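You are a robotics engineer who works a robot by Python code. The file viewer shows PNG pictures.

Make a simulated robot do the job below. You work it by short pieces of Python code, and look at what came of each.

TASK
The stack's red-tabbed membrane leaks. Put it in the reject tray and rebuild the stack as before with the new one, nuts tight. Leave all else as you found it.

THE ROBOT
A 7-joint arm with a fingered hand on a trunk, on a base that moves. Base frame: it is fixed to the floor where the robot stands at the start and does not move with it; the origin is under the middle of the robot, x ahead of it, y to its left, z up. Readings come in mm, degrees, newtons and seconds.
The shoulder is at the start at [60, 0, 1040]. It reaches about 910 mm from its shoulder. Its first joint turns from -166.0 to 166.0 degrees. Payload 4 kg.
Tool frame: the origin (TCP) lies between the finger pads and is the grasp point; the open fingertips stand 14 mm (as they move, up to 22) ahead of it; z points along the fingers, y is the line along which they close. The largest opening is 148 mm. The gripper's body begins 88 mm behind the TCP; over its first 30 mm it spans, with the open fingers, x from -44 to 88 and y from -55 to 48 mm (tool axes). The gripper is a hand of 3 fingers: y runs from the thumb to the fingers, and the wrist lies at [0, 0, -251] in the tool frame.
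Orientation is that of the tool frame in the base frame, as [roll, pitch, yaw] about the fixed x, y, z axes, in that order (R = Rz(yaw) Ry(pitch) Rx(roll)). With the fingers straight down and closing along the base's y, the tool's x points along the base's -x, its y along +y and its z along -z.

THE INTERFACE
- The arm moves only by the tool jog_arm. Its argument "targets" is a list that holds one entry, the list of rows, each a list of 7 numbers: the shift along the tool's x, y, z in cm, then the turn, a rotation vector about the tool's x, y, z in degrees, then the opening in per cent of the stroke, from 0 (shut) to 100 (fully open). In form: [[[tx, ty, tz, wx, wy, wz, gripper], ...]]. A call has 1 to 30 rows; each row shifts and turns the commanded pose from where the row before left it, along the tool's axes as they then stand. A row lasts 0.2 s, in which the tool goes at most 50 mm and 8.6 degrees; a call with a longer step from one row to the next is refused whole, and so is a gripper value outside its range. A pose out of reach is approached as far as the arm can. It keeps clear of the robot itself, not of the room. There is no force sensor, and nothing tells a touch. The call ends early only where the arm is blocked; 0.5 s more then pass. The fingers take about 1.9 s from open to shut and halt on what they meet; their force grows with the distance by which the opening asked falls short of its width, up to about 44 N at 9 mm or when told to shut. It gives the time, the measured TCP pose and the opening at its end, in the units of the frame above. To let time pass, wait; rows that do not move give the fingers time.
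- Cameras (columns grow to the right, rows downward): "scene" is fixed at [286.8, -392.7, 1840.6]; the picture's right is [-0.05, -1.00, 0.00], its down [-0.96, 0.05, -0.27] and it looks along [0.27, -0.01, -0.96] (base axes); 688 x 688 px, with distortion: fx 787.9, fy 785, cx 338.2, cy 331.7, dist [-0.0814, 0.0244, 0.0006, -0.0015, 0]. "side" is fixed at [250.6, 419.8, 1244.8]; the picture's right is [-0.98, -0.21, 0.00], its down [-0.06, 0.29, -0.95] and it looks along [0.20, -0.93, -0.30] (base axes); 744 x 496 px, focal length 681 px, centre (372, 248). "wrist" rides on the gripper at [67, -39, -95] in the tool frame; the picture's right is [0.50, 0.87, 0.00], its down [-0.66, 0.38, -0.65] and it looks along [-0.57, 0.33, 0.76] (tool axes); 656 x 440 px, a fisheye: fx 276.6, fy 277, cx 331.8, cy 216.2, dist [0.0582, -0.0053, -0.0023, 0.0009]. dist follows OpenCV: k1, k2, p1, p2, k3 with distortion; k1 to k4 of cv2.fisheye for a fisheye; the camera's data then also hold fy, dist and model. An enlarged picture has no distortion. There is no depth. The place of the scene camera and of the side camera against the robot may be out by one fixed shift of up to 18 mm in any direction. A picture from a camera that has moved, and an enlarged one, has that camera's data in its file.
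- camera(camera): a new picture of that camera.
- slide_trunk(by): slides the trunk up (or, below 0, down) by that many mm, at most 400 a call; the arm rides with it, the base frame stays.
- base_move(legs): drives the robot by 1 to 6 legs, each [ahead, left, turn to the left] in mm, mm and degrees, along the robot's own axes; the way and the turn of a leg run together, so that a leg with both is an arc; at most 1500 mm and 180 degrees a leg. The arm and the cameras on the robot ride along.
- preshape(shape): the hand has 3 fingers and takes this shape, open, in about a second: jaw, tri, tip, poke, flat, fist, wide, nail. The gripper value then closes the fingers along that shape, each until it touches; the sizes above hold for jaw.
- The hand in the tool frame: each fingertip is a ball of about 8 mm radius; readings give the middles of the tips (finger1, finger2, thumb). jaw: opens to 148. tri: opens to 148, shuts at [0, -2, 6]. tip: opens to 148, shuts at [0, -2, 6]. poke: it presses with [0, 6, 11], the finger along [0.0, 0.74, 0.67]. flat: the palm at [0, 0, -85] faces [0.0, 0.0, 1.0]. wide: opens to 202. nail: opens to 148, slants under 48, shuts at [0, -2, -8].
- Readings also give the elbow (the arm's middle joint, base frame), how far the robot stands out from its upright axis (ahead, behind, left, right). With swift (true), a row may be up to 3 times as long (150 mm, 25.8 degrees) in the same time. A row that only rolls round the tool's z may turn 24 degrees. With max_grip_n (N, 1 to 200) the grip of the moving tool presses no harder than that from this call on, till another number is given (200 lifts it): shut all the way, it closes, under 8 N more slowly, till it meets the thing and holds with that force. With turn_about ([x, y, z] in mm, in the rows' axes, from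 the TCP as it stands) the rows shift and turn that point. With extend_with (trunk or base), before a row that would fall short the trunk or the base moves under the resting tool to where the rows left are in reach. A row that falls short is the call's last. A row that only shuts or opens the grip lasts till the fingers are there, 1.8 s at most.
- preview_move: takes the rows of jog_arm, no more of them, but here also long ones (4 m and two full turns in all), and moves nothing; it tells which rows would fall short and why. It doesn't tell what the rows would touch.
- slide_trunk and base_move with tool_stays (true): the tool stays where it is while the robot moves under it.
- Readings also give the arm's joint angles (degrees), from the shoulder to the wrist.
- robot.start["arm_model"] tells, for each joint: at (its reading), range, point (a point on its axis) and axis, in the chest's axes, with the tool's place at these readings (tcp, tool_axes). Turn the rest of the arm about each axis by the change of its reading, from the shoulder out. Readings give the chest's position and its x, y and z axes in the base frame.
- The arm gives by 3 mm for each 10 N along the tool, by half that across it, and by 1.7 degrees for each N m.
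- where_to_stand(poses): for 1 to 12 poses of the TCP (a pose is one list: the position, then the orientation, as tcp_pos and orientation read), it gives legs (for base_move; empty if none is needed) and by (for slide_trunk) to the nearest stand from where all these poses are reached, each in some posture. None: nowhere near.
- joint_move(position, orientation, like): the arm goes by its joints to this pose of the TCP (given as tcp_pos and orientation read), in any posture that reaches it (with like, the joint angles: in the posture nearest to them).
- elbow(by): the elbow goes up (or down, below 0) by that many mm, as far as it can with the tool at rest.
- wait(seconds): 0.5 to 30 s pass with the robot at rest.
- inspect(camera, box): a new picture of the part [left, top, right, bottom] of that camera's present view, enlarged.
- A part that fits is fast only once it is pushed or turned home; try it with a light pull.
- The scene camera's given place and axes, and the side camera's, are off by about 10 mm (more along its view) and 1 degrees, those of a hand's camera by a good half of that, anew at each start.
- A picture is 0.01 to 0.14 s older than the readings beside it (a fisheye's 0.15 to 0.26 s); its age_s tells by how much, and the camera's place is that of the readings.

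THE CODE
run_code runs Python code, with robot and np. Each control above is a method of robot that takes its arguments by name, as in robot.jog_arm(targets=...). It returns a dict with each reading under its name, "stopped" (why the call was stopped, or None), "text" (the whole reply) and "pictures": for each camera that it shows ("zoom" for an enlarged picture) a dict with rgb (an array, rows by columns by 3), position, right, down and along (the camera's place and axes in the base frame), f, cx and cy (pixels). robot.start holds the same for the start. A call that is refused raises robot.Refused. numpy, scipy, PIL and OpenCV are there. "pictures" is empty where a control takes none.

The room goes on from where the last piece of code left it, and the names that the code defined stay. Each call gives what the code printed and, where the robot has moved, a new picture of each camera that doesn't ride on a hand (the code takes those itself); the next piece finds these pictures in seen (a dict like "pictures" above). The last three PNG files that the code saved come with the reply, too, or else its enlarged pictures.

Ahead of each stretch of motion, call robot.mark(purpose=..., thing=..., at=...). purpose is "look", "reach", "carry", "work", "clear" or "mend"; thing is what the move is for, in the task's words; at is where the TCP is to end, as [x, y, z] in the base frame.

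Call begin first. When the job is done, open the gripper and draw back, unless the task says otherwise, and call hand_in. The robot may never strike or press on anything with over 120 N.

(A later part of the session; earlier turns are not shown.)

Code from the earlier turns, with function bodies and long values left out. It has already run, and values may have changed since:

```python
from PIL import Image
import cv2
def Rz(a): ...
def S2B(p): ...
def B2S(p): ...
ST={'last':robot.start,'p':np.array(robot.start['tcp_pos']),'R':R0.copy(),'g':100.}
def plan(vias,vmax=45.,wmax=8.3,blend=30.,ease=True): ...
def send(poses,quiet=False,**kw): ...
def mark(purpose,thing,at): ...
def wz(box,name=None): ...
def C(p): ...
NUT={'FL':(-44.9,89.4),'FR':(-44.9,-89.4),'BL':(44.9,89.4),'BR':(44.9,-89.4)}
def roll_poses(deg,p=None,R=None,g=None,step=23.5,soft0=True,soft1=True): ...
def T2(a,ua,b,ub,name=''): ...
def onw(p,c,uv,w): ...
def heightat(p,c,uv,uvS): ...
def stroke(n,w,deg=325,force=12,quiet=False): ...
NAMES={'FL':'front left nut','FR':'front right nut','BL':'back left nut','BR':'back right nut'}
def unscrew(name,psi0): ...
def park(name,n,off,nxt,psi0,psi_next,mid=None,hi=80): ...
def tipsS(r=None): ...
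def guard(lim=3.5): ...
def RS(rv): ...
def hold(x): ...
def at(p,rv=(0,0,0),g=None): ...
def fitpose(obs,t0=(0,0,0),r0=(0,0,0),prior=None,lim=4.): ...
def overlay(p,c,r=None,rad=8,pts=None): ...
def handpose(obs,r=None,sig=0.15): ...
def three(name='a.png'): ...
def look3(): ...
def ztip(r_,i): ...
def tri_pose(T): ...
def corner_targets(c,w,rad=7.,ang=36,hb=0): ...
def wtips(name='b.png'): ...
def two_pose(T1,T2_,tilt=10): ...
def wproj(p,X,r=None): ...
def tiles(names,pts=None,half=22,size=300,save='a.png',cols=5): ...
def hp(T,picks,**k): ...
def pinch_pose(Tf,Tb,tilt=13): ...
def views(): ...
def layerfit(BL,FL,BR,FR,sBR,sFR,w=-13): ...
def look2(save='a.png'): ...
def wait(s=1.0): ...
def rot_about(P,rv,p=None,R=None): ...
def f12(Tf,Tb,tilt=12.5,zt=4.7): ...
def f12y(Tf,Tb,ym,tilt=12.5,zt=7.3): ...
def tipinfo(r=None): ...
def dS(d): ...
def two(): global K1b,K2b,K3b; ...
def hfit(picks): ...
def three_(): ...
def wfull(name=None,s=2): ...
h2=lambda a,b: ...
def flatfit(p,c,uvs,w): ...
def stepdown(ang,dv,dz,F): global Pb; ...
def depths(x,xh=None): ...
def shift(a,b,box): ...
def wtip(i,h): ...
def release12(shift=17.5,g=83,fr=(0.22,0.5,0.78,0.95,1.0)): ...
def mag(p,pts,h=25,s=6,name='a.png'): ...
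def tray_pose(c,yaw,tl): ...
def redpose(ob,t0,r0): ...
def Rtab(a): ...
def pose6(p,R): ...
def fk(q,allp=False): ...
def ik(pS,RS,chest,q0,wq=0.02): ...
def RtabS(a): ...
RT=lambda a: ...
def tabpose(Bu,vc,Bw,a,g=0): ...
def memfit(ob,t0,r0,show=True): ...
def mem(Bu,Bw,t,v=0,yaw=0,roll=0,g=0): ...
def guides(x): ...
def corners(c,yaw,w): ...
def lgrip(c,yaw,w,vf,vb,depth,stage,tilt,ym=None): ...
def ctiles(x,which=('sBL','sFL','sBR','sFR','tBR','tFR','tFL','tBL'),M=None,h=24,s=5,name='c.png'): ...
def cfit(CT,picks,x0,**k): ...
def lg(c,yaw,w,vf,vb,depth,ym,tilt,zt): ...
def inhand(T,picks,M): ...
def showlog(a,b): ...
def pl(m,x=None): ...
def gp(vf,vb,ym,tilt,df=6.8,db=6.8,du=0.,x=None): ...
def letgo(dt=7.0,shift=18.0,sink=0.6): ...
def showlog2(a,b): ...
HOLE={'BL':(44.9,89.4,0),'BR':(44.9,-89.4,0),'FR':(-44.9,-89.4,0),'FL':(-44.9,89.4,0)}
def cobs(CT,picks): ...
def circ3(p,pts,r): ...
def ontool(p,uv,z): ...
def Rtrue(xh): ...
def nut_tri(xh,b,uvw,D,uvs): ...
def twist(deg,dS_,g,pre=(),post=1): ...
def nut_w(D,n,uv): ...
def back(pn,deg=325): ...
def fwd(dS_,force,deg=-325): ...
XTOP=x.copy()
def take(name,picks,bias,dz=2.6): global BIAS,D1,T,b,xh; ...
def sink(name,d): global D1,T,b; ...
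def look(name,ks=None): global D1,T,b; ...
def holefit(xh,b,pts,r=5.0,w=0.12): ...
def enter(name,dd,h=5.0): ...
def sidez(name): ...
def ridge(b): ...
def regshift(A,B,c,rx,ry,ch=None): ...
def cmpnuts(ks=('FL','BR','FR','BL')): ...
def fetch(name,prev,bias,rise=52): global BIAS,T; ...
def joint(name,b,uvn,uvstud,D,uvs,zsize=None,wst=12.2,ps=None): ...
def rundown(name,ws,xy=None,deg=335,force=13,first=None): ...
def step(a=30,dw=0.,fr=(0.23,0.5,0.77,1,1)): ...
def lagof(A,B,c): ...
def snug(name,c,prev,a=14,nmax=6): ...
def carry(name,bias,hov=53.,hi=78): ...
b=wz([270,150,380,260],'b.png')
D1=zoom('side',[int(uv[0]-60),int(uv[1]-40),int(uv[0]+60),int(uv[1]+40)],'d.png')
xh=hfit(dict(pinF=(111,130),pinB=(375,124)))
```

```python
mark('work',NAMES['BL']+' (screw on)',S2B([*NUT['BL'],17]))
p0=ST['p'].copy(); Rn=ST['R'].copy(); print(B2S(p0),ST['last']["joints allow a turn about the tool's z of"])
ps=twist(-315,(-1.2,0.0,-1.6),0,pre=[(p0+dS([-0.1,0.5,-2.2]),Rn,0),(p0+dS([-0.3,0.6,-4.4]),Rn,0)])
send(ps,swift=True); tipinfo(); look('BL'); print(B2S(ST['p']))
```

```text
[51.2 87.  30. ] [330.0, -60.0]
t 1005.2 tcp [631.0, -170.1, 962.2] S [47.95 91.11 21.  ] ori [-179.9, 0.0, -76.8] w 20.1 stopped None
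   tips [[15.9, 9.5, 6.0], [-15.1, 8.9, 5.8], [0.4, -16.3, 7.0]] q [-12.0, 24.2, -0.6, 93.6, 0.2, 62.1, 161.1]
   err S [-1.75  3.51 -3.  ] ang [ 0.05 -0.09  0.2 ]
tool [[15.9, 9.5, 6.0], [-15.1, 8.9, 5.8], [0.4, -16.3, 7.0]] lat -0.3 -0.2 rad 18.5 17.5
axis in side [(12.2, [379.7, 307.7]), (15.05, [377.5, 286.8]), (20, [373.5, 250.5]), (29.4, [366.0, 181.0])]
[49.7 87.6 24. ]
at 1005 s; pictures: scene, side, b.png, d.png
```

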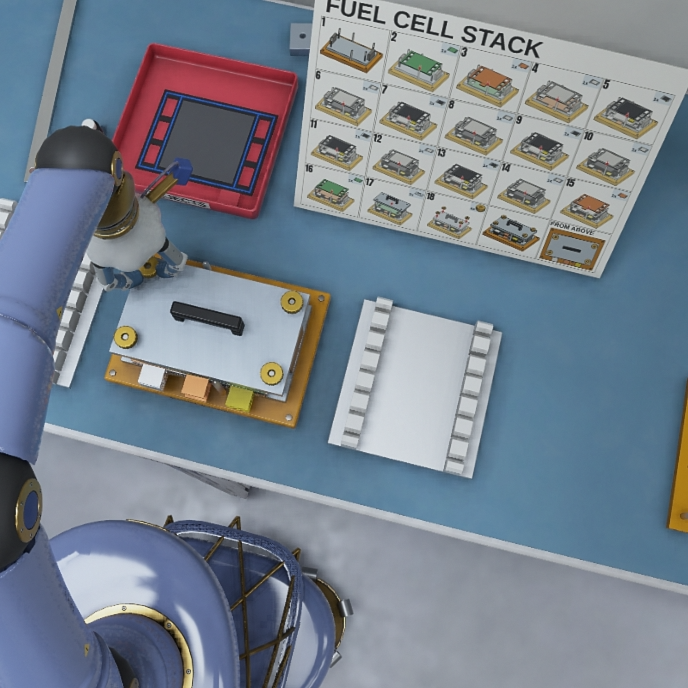

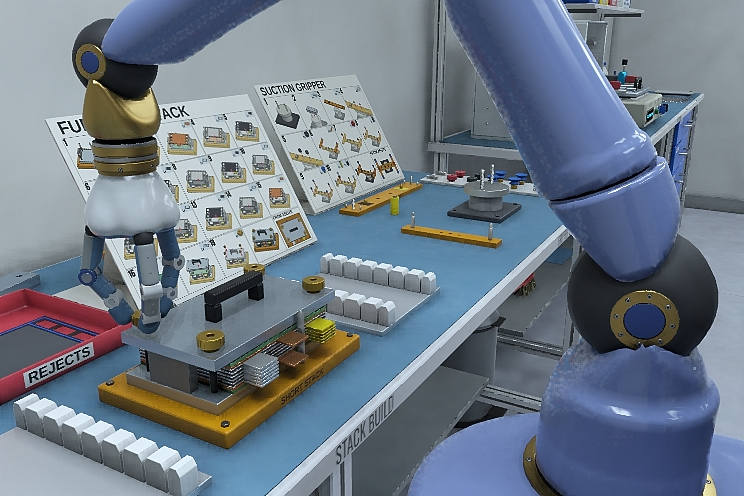

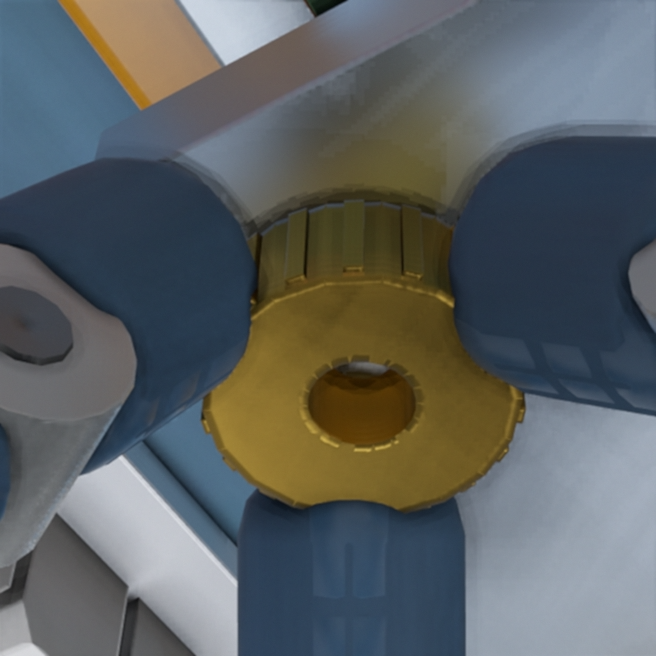

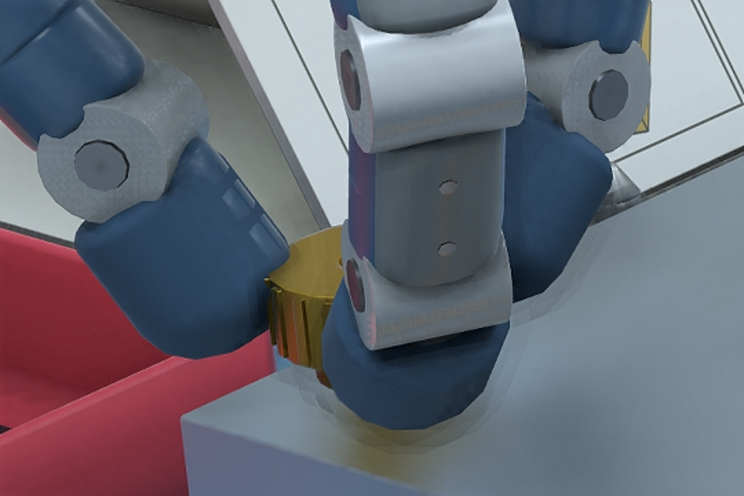

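```python
rundown('BL',[23.7,22.6,21.5,20.5],xy=(49.1,86.7),deg=335)
```

```text
t 1010.2 tcp [629.6, -172.1, 962.2] S [47.2  88.79 21.  ] ori [-179.8, 0.0, -101.9] w 40.9 stopped None
   tips [[24.8, 13.4, 5.5], [-24.4, 13.8, 5.3], [0.2, -28.6, 6.0]] q [33.9, 41.8, 68.5, 94.0, -40.7, 72.6, -142.8]
   err S [-1.9   2.09 -2.7 ] ang [ 0.02 -0.2   0.1 ]
t 1015.3 tcp [627.8, -171.4, 960.5] S [45.27 88.93 19.3 ] ori [179.8, -0.1, -77.0] w 20.5 stopped None
   tips [[15.1, 8.3, 4.3], [-14.4, 8.1, 6.6], [-0.2, -18.0, 6.3]] q [-12.3, 24.3, -1.1, 93.9, 0.3, 61.9, 161.3]
   err S [-3.83  2.23 -3.3 ] ang [-0.19  0.12 -0.  ]
tool [[15.1, 8.3, 4.3], [-14.4, 8.1, 6.6], [-0.2, -18.0, 6.3]] lat 0.4 0.2 rad 17.2 16.5
t 1020.1 tcp [628.2, -171.9, 960.7] S [45.8  88.57 19.5 ] ori [-179.9, 0.0, -101.7] w 40.0 stopped None
   tips [[24.9, 14.1, 6.0], [-25.1, 13.8, 6.0], [0.1, -28.1, 5.6]] q [34.1, 42.3, 68.9, 94.0, -41.2, 73.0, -142.7]
   err S [-3.3   1.87 -3.1 ] ang [ 0.01 -0.1   0.3 ]
t 1025.0 tcp [628.4, -172.7, 959.7] S [46.23 87.86 18.5 ] ori [-179.8, 0.0, -76.9] w 20.7 stopped None
   tips [[15.1, 9.8, 5.0], [-15.2, 9.0, 6.0], [0.1, -18.1, 5.2]] q [-12.6, 24.4, -1.7, 94.0, 1.0, 61.5, 160.4]
   err S [-2.87  1.16 -3.  ] ang [ 0.1  -0.17  0.1 ]
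tool [[15.1, 9.8, 5.0], [-15.2, 9.0, 6.0], [0.1, -18.1, 5.2]] lat -0.9 -0.2 rad 18.0 17.7
t 1030.1 tcp [630.3, -171.3, 959.4] S [47.63 89.76 18.2 ] ori [-179.9, -0.3, -101.8] w 40.9 stopped None
   tips [[25.8, 15.2, 5.9], [-25.4, 14.3, 7.3], [0.1, -28.8, 6.2]] q [33.5, 41.7, 67.9, 94.1, -40.6, 72.5, -142.7]
   err S [-1.47  3.06 -3.3 ] ang [-0.29 -0.13  0.2 ]
t 1034.5 tcp [629.4, -171.8, 957.1] S [46.92 89.02 15.9 ] ori [-179.9, -0.2, -77.2] w 21.7 stopped None
   tips [[14.9, 9.4, 4.9], [-14.7, 8.9, 4.7], [0.1, -18.0, 6.5]] q [-13.2, 24.2, -2.3, 94.6, 1.1, 61.0, 160.6]
   err S [-2.18  2.32 -4.6 ] ang [-0.12 -0.19 -0.2 ]
tool [[14.9, 9.4, 4.9], [-14.7, 8.9, 4.7], [0.1, -18.0, 6.5]] lat -0.7 -0.4 rad 17.6 17.2
at 1035 s; pictures: scene, side, b.png, d.png
```

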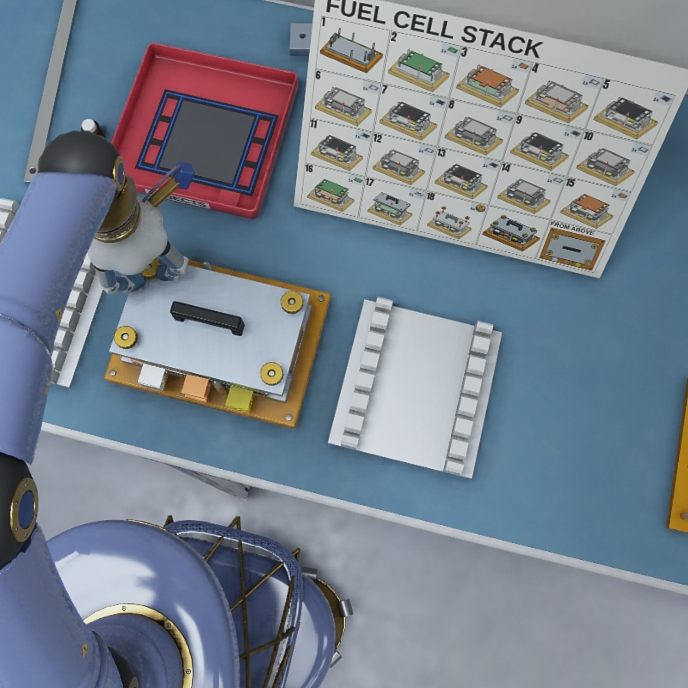

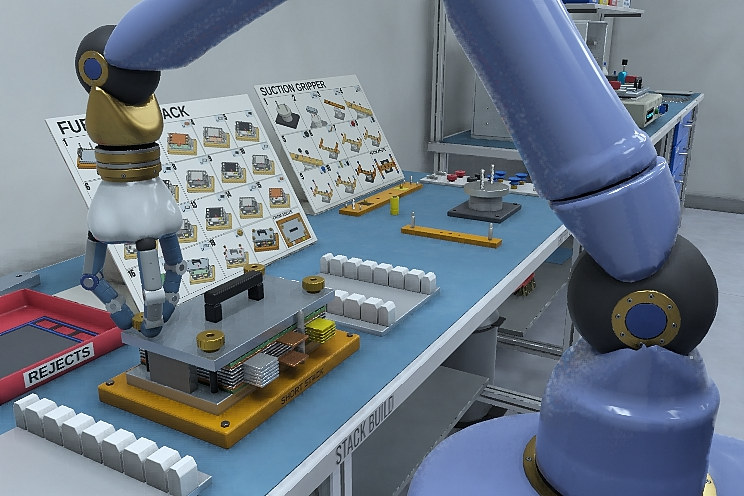

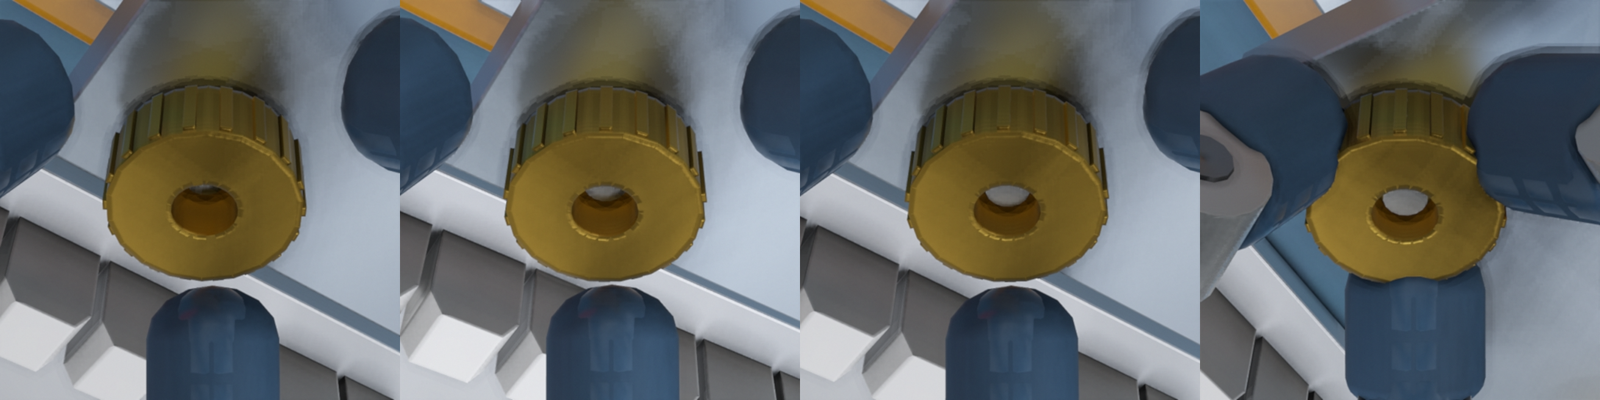

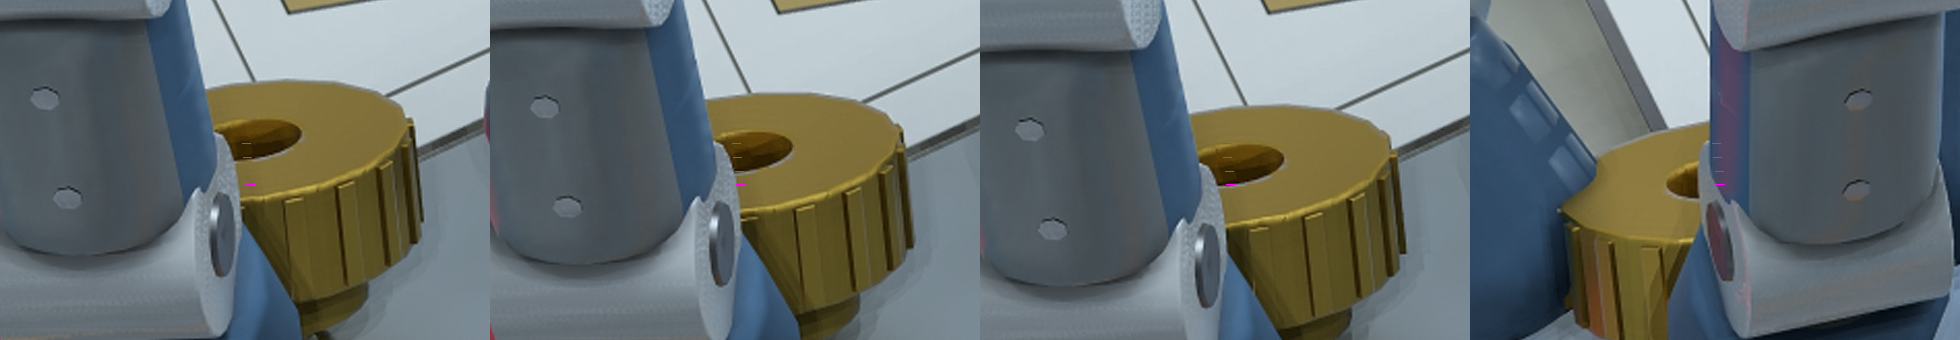

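```python
pn=B2S(ST['p']); pn[2]=21.4
back(S2B(pn),293); b=wz([270,160,380,270],'b.png'); Image.fromarray(sidez('BL')).save('d.png')
ZN=cmpnuts()
```

```text
t 1039.0 tcp [628.9, -171.5, 958.9] S [46.35 89.16 17.7 ] ori [-179.6, 0.0, -143.9] w 41.0 stopped None
   tips [[25.0, 13.5, 5.8], [-24.6, 13.6, 6.0], [-0.4, -27.7, 5.8]] q [29.7, 36.6, 59.5, 94.2, -33.7, 68.7, -105.7]
   err S [-2.75  2.46 -3.7 ] ang [-0.24 -0.32  0.1 ]
FL deeper than at start by mm 0.042 0.045 dx 0.05 rms 5.5 8.1
BR deeper than at start by mm 0.049 0.056 dx -0.01 rms 3.8 6.0
FR deeper than at start by mm -0.118 -0.005 dx 0.02 rms 24.4 8.5
BL deeper than at start by mm -0.255 -0.425 dx 0.05 rms 38.7 16.1
handle (array([0.48, 0.35]), np.float64(9.4073002018702))
bolt (array([-0.01, -0.  ]), np.float64(1.339531311977507))
bolt (array([-0.05,  0.07]), np.float64(10.250149040159604))
at 1039 s; pictures: scene, side, b.png, d.png, a.png
```

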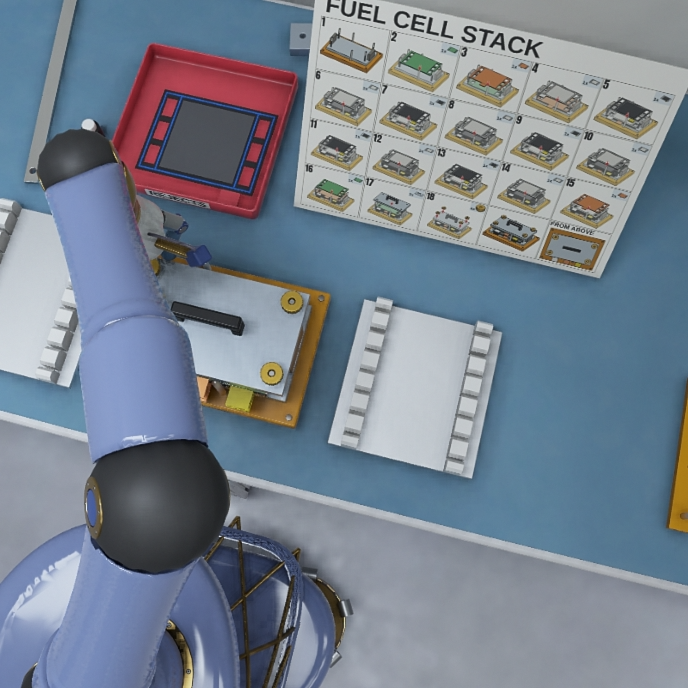

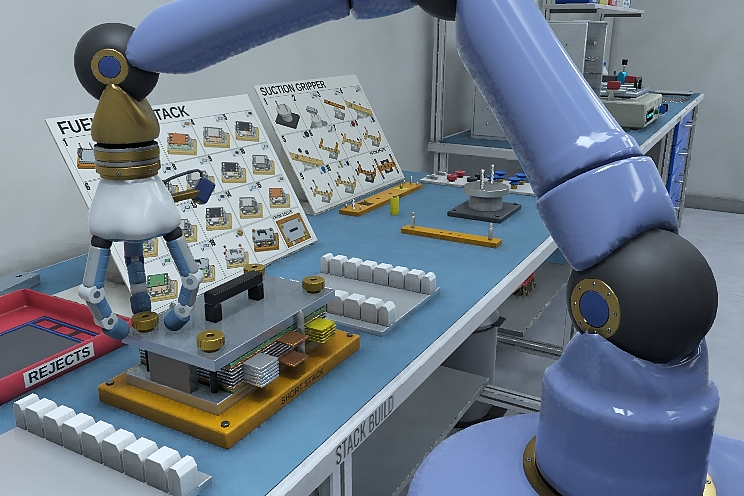

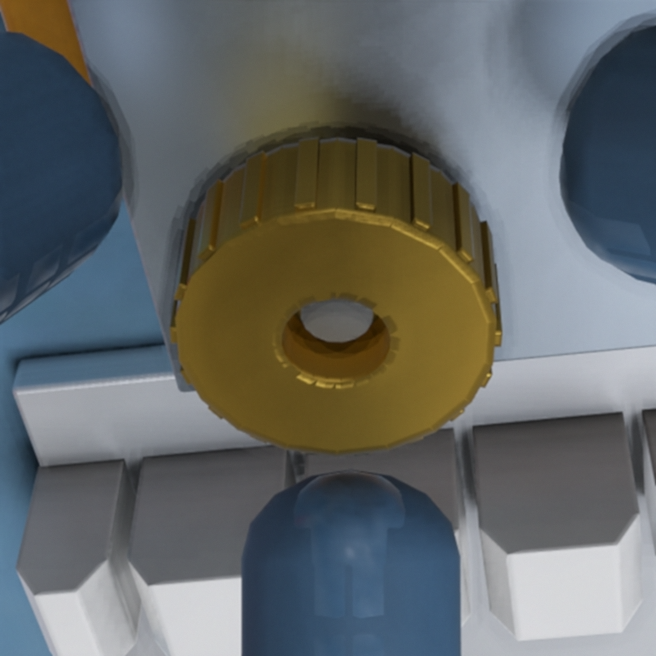

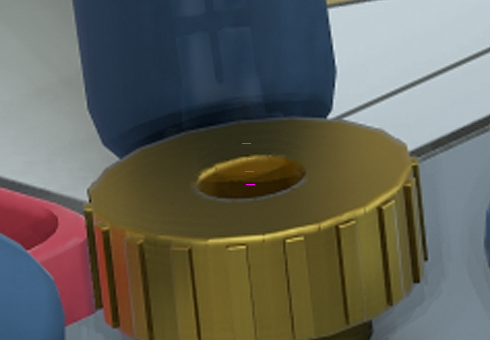

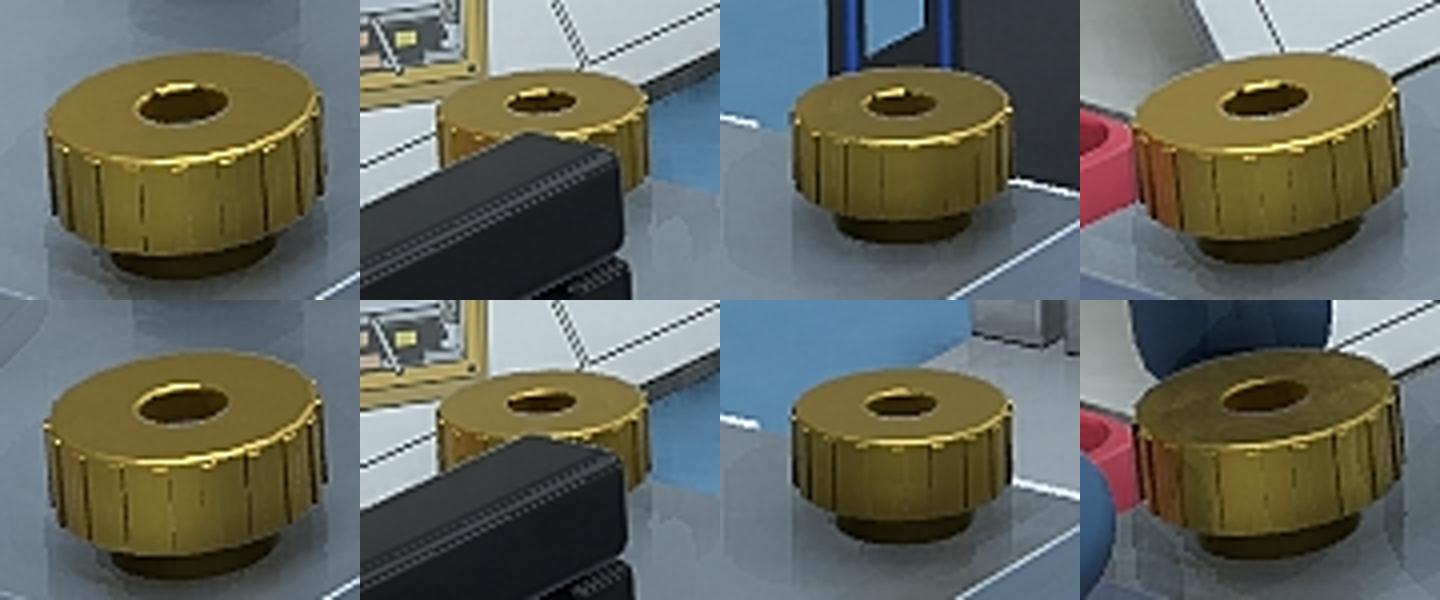

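```python
mark('work',NAMES['BL']+' (tighten)',S2B([*NUT['BL'],17]))
p0=ST['p']+dS([0.3,0,-1.2]); R0=ST['R'].copy()
send([(p0,R0,28),(p0,R0,0)],max_grip_n=27); tipinfo()
send(twist(-165,(0,0,-0.4),0),swift=True); tipinfo(); im=wz([270,160,380,270])['rgb']
Image.fromarray(im).save('b.png')
```

```text
t 1040.5 tcp [628.9, -171.7, 958.0] S [46.41 88.96 16.8 ] ori [-179.7, 0.0, -144.1] w 20.4 stopped None
   tips [[15.4, 9.0, 4.9], [-15.1, 9.1, 5.6], [-0.4, -18.0, 7.0]] q [29.7, 36.7, 59.3, 94.3, -33.8, 68.5, -105.5]
   err S [-2.99  2.26 -3.4 ] ang [-0.18 -0.24 -0.1 ]
tool [[15.4, 9.0, 4.9], [-15.1, 9.1, 5.6], [-0.4, -18.0, 7.0]] lat -0.1 -0.3 rad 17.8 17.6
t 1043.0 tcp [630.3, -170.6, 957.4] S [47.43 90.43 16.2 ] ori [179.7, 0.0, 50.9] w 20.2 stopped None
   tips [[13.9, 9.5, 4.6], [-15.9, 9.4, 4.8], [0.0, -17.4, 4.3]] q [5.1, 25.7, 22.0, 94.5, -10.8, 61.6, 42.1]
   err S [-1.97  3.73 -3.6 ] ang [-0.11 -0.28 -0.1 ]
tool [[13.9, 9.5, 4.6], [-15.9, 9.4, 4.8], [0.0, -17.4, 4.3]] lat -1.3 -0.2 rad 16.8 18.5
at 1043 s; pictures: scene, side, b.png
```

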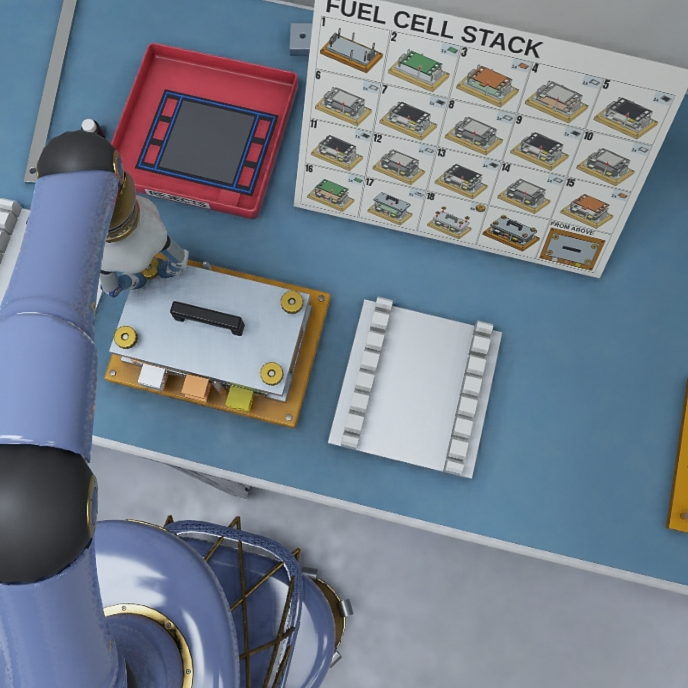

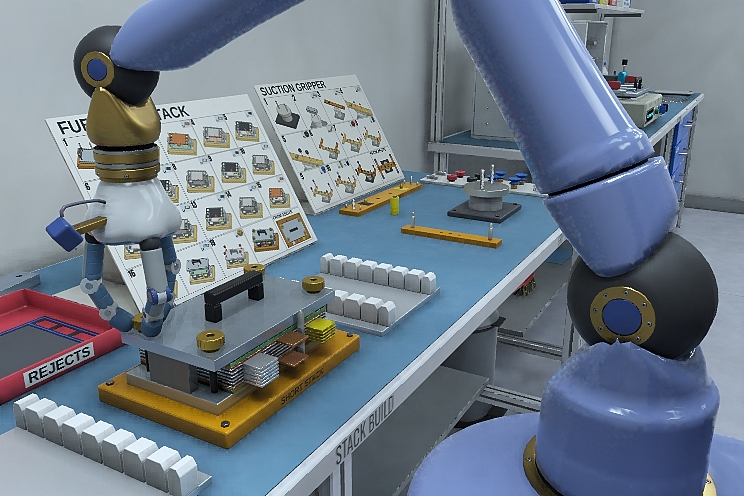

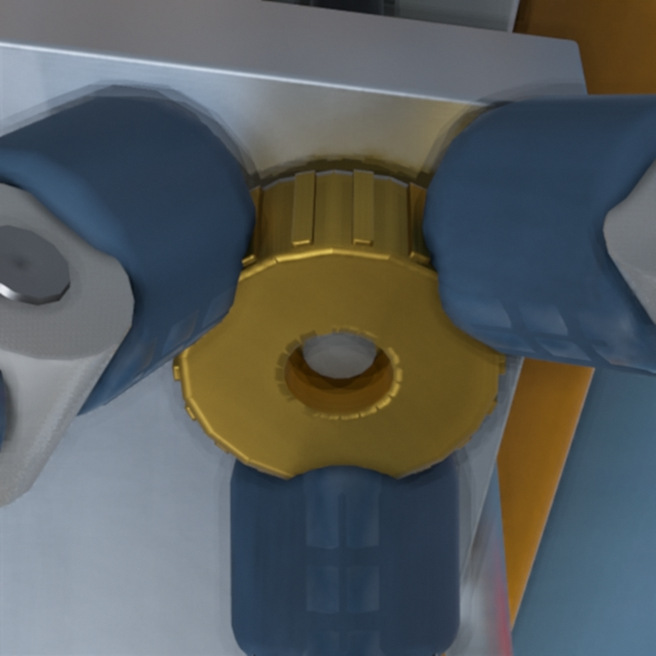

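```python
import inspect as _i
robot.mark(purpose="work", thing="nut (back left), tighten", at=[float(x) for x in ST['p']])
out=snug('BL',(339,376),im,nmax=7)
print(ST['last']['joint angles'], ST['last']['orientation'])
```

```text
t 1043.8 tcp [630.4, -170.7, 957.2] S [47.55 90.36 16.  ] ori [179.9, -0.1, 37.0] w 20.2 stopped None
   tips [[14.2, 7.7, 5.3], [-14.9, 8.7, 5.0], [-0.2, -16.0, 4.6]] q [2.9, 25.5, 19.0, 94.3, -9.2, 61.7, 54.6]
   err S [-1.85  3.66 -3.9 ] ang [ 0.02 -0.14 -0.  ]
tool [[14.2, 7.7, 5.3], [-14.9, 8.7, 5.0], [-0.2, -16.0, 4.6]] lat 0.4 -0.1 rad 16.1 17.3
step 0 lag 2.0 q 0.96 windup 0.3 centre (np.float64(373.5), 376)
[2.9, 25.5, 19.0, 94.3, -9.2, 61.7, 54.6] [179.9, -0.1, 37.0]
at 1044 s; pictures: scene, side, b.png, d.png
```

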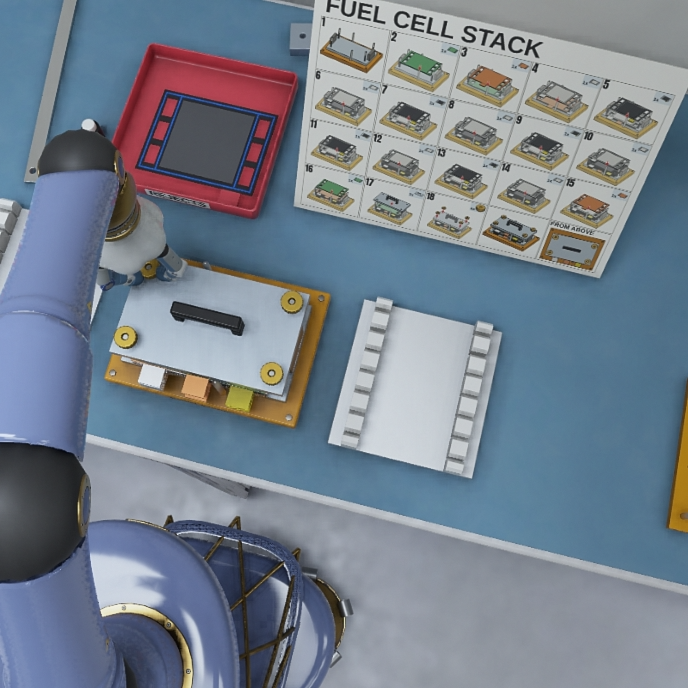

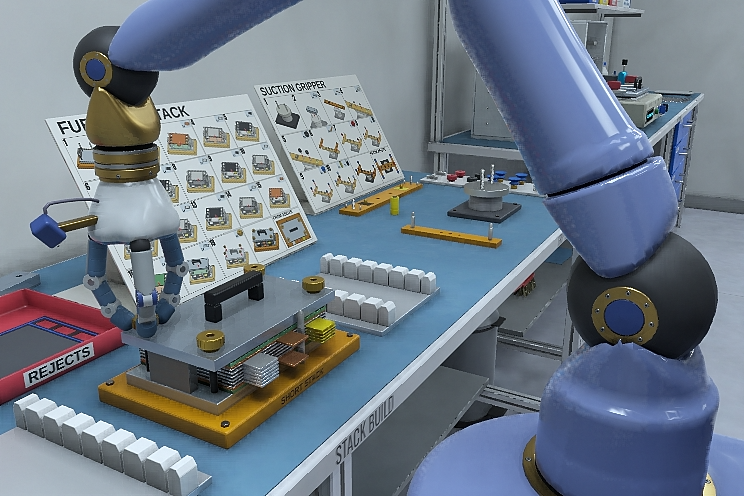

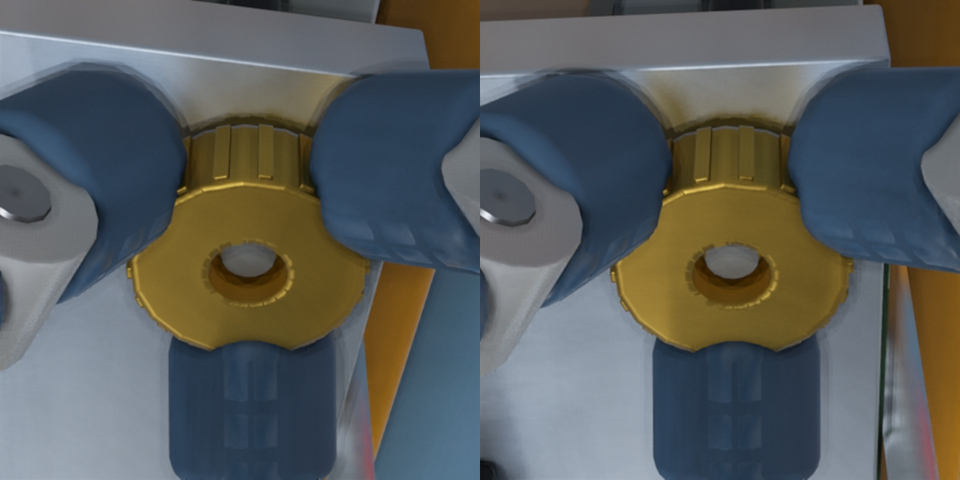

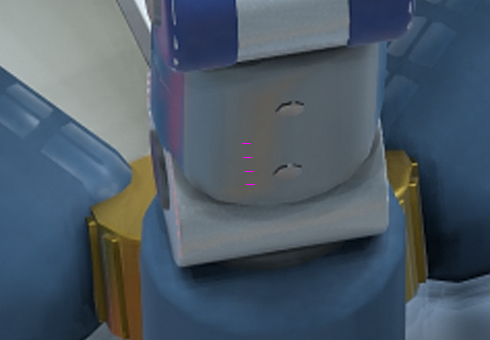

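```python
def lagof2(A,B,c):
    x,y=int(c[0]),int(c[1])
    gA=A.astype(np.float32).mean(2); gB=B.astype(np.float32).mean(2)
    tpl=gA[y-55:y+55,x-70:x+70]; reg=gB[y-100:y+100,x-130:x+130]
    m=cv2.matchTemplate(reg,tpl,cv2.TM_CCOEFF_NORMED); j,i=np.unravel_index(np.argmax(m),m.shape)
    xb,yb=x-60+i,y-45+j
    g=lambda I: cv2.GaussianBlur(I[...,0].astype(np.float32)+I[...,1],(0,0),1.2)-cv2.GaussianBlur(I[...,0].astype(np.float32)+I[...,1],(0,0),9)
    a,b_=g(A),g(B)
    pa=a[y-185:y-140,:].mean(0); pb=b_[yb-185:yb-140,:].mean(0)
    t=np.arange(-55,56); va=np.interp(x+t,np.arange(656),pa)
    sh=np.arange(-50,11); sc=[np.corrcoef(va,np.interp(xb+t+s_,np.arange(656),pb))[0,1] for s_ in sh]
    return -sh[int(np.argmax(sc))]/3.0,(xb,yb),max(sc)
print(lagof2(out[0],out[1],(339,376)))
def snug2(name,c,prev,a=14,nmax=6,wumax=2.6):
    out=[prev]
    for k in range(nmax):
        im=step(a,0.1,(0.5,1,1)); lag,c,q=lagof2(out[-1],im,c); out.append(im)
        t=np.array(ST['last']['fingertips']); wu=((0.5*t[0,0]-0.866*t[0,1])-(-0.5*t[1,0]-0.866*t[1,1]))/2
        print('step',k,'lag',round(lag,1),'q',round(q,2),'windup',round(wu,1),'centre',c)
        if lag>a*0.45 or wu>wumax or abs(c[0]-343)>30 or ST['last']['joint angles'][6]>150: break
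    o=out[-4:]; Image.fromarray(np.hstack(o)).resize((480*len(o),480)).save('b.png'); return out,c
l,c,q=lagof2(out[0],out[1],(339,376))
out,c=snug2('BL',c,out[-1],nmax=7)
```

```text
(np.float64(1.3333333333333333), (np.int64(344), np.int64(379)), np.float64(0.9555457391237925))
t 1044.6 tcp [630.6, -170.7, 957.4] S [47.74 90.42 16.2 ] ori [180.0, -0.1, 23.3] w 20.2 stopped None
   tips [[15.3, 6.4, 5.0], [-15.3, 10.8, 5.0], [-0.2, -16.0, 4.6]] q [0.7, 25.2, 16.1, 94.2, -7.6, 61.6, 67.2]
   err S [-1.66  3.72 -3.8 ] ang [ 0.06 -0.08  0.3 ]
tool [[15.3, 6.4, 5.0], [-15.3, 10.8, 5.0], [-0.2, -16.0, 4.6]] lat 2.1 -1.7 rad 16.4 18.6
step 0 lag 5.7 q 0.95 windup 1.9 centre (np.int64(346), np.int64(377))
t 1045.7 tcp [630.4, -169.9, 957.9] S [47.31 91.13 16.7 ] ori [-179.9, -0.2, 9.2] w 20.3 stopped None
   tips [[15.2, 6.0, 4.6], [-13.9, 10.7, 4.8], [-0.2, -16.0, 4.6]] q [0.2, 25.1, 15.3, 94.3, -7.3, 61.4, 80.8]
   err S [-2.09  4.43 -3.4 ] ang [ 0.18 -0.14  0.2 ]
tool [[15.2, 6.0, 4.6], [-13.9, 10.7, 4.8], [-0.2, -16.0, 4.6]] lat 2.4 -2.3 rad 16.2 17.4
step 1 lag 5.7 q 0.87 windup 2.4 centre (np.int64(347), np.int64(379))
t 1046.5 tcp [630.6, -170.4, 958.0] S [47.65 90.71 16.8 ] ori [-179.9, -0.4, -4.1] w 20.3 stopped None
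   tips [[15.2, 6.0, 4.6], [-14.0, 12.1, 4.8], [-0.2, -16.0, 4.6]] q [-1.9, 24.7, 12.4, 94.6, -5.8, 60.9, 93.1]
   err S [-1.75  4.01 -3.4 ] ang [ 0.18 -0.37  0.9 ]
tool [[15.2, 6.0, 4.6], [-14.0, 12.1, 4.8], [-0.2, -16.0, 4.6]] lat 2.4 -3.5 rad 16.2 18.2
step 2 lag 2.0 q 0.84 windup 2.9 centre (np.int64(344), np.int64(378))
at 1046 s; pictures: scene, side, b.png
```

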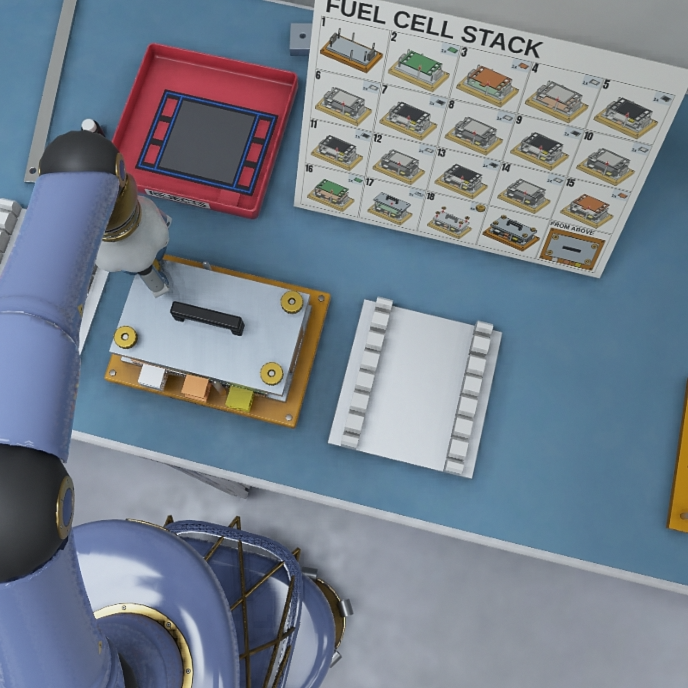

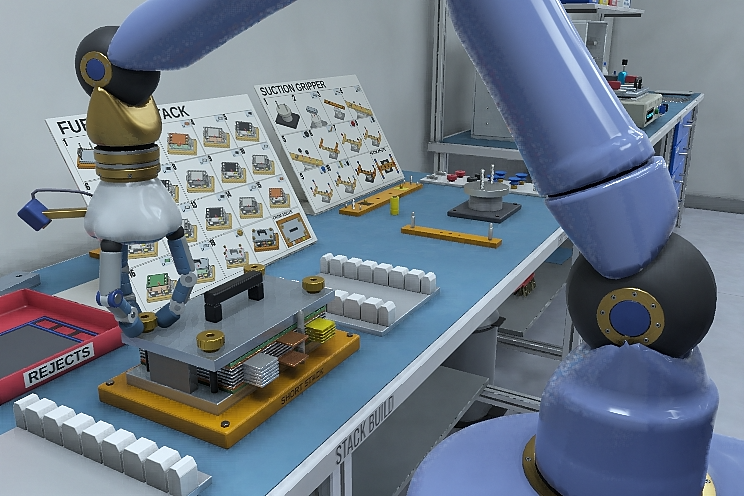

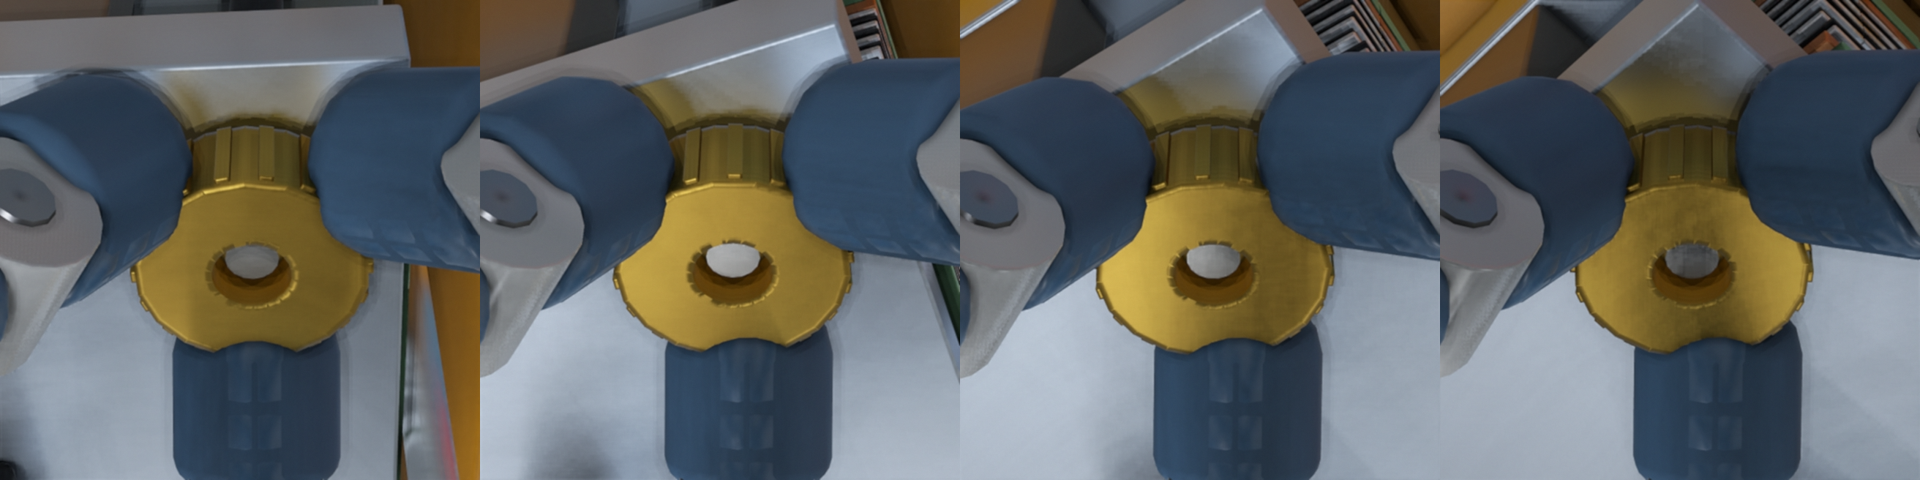

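```python
out,c=snug2('BL',c,out[-1],a=11,nmax=3,wumax=3.8)
```

```text
t 1047.5 tcp [628.6, -166.7, 957.1] S [44.65 93.65 15.9 ] ori [-179.7, 0.1, -15.7] w 4.6 stopped None
   tips [[-9.5, 4.2, -5.8], [-6.7, -10.0, -2.6], [-0.5, -11.9, 5.7]] q [-3.9, 24.5, 10.1, 94.5, -4.3, 61.4, 103.9]
   err S [-4.75  6.95 -4.4 ] ang [0.3  0.11 0.3 ]
tool [[-9.5, 4.2, -5.8], [-6.7, -10.0, -2.6], [-0.5, -11.9, 5.7]] lat -8.4 12.0 rad -6.1 0.8
step 0 lag 12.3 q 0.44 windup -10.2 centre (np.int64(307), np.int64(413))
at 1047 s; pictures: scene, side, b.png
```

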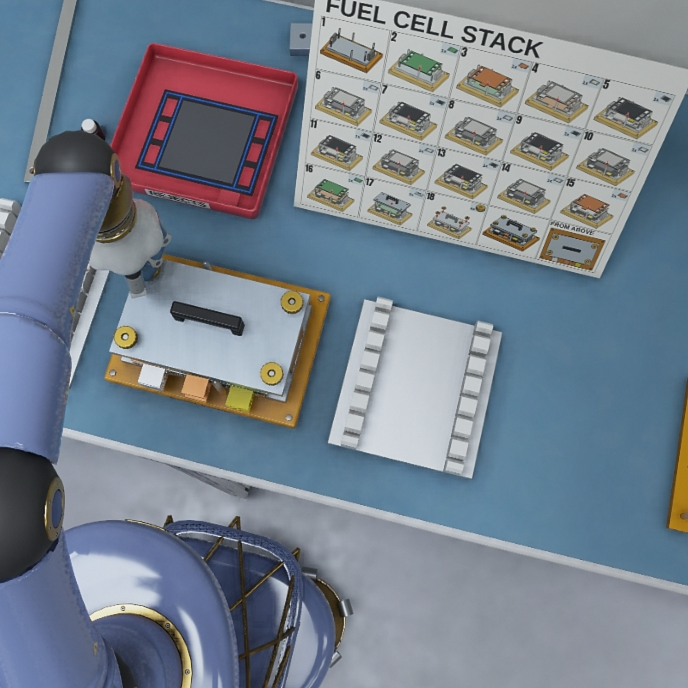

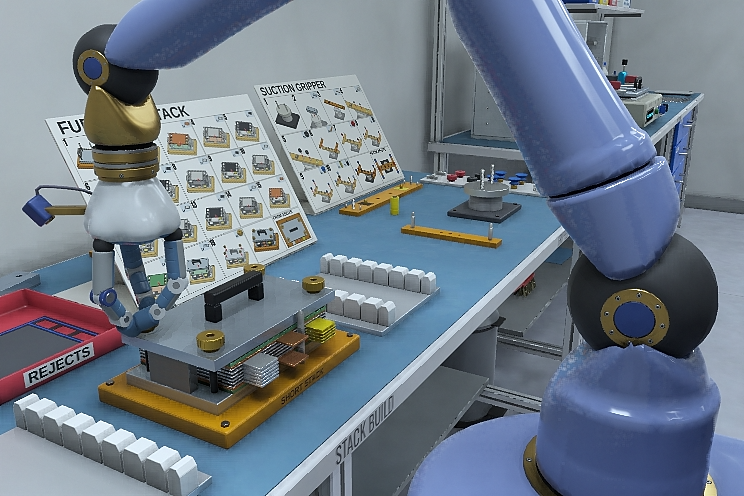

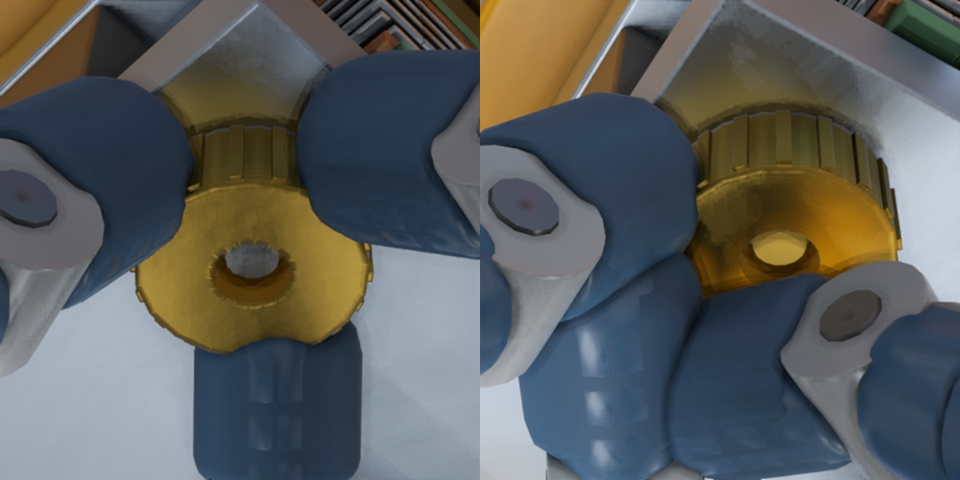

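```python
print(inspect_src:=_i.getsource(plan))
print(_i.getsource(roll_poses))
print(B2S(ST['p']), ST['g'])
pFL=S2B([-41.6,87.2,20.0])
robot.mark(purpose="clear", thing="nut (back left)", at=[float(x) for x in ST['p']+dS([0,0,24])])
p0=ST['p'].copy(); R0=ST['R'].copy()
send([(p0,R0,28),(p0+dS([0,0,10]),R0,28),(p0+dS([-4,0,24]),R0@Rz(-6),28)])
robot.mark(purpose="reach", thing="nut (front left)", at=[float(x) for x in pFL])
s0=B2S(ST['p']); s1=np.array([-41.6,87.2,20.0])
ps=[]
for f,w,a in [(0.25,48,20),(0.55,49,38),(0.85,47,56),(1,41,66),(1,30,70),(1,22,70),(1,20,70),(1,20,70)]:
    q=s0+(s1-s0)*f; q[2]=w; ps.append((S2B(q),R0@Rz(-a),28))
send(ps,swift=True)
im=wz([270,160,380,270],'b.png')['rgb']; tipinfo()
```

```text
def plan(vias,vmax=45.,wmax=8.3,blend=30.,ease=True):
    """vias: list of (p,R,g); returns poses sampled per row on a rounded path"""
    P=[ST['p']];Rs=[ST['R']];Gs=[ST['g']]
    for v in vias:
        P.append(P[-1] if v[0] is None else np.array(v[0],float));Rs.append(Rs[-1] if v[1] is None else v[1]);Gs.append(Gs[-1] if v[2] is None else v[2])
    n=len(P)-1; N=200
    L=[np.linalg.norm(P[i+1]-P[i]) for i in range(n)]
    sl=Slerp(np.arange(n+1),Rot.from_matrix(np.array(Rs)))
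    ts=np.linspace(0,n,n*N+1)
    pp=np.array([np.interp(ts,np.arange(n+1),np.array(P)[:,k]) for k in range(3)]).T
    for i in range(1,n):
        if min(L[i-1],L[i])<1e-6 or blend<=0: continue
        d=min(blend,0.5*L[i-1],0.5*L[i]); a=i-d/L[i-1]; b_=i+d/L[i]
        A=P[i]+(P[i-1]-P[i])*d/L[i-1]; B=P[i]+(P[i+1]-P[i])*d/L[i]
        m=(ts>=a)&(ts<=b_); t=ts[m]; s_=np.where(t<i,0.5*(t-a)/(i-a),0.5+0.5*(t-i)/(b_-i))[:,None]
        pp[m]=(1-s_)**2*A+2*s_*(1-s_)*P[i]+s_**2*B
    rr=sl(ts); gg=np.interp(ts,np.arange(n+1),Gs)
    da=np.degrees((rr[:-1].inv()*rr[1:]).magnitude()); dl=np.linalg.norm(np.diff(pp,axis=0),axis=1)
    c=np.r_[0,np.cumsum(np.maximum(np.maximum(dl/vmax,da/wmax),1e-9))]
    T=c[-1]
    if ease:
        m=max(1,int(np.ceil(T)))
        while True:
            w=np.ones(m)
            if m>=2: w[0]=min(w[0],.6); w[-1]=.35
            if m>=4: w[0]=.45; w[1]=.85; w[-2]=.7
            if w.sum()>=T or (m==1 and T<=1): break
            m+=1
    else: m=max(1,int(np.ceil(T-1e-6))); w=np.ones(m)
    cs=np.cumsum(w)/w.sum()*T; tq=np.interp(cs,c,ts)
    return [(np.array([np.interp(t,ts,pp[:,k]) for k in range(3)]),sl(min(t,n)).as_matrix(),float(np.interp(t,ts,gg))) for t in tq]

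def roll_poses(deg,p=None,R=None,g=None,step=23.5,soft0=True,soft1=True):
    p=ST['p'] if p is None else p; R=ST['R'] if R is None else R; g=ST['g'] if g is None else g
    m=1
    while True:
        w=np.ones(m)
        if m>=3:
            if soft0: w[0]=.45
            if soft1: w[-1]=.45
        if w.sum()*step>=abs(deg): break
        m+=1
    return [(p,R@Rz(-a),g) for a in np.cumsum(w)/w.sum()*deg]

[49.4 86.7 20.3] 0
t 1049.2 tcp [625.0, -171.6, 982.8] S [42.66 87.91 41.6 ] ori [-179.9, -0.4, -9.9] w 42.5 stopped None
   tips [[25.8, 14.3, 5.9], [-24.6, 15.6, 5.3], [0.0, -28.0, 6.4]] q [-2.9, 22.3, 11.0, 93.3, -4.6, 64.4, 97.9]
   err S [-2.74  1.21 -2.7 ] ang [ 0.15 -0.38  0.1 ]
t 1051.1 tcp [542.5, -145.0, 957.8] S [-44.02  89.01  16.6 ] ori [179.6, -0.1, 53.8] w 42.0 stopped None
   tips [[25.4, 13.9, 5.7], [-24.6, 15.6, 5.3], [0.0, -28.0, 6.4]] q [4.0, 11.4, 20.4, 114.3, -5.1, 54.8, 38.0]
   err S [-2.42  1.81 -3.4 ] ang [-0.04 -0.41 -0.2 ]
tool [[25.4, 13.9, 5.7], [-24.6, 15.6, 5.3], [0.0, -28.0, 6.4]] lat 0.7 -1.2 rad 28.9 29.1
at 1051 s; pictures: scene, side, b.png
```

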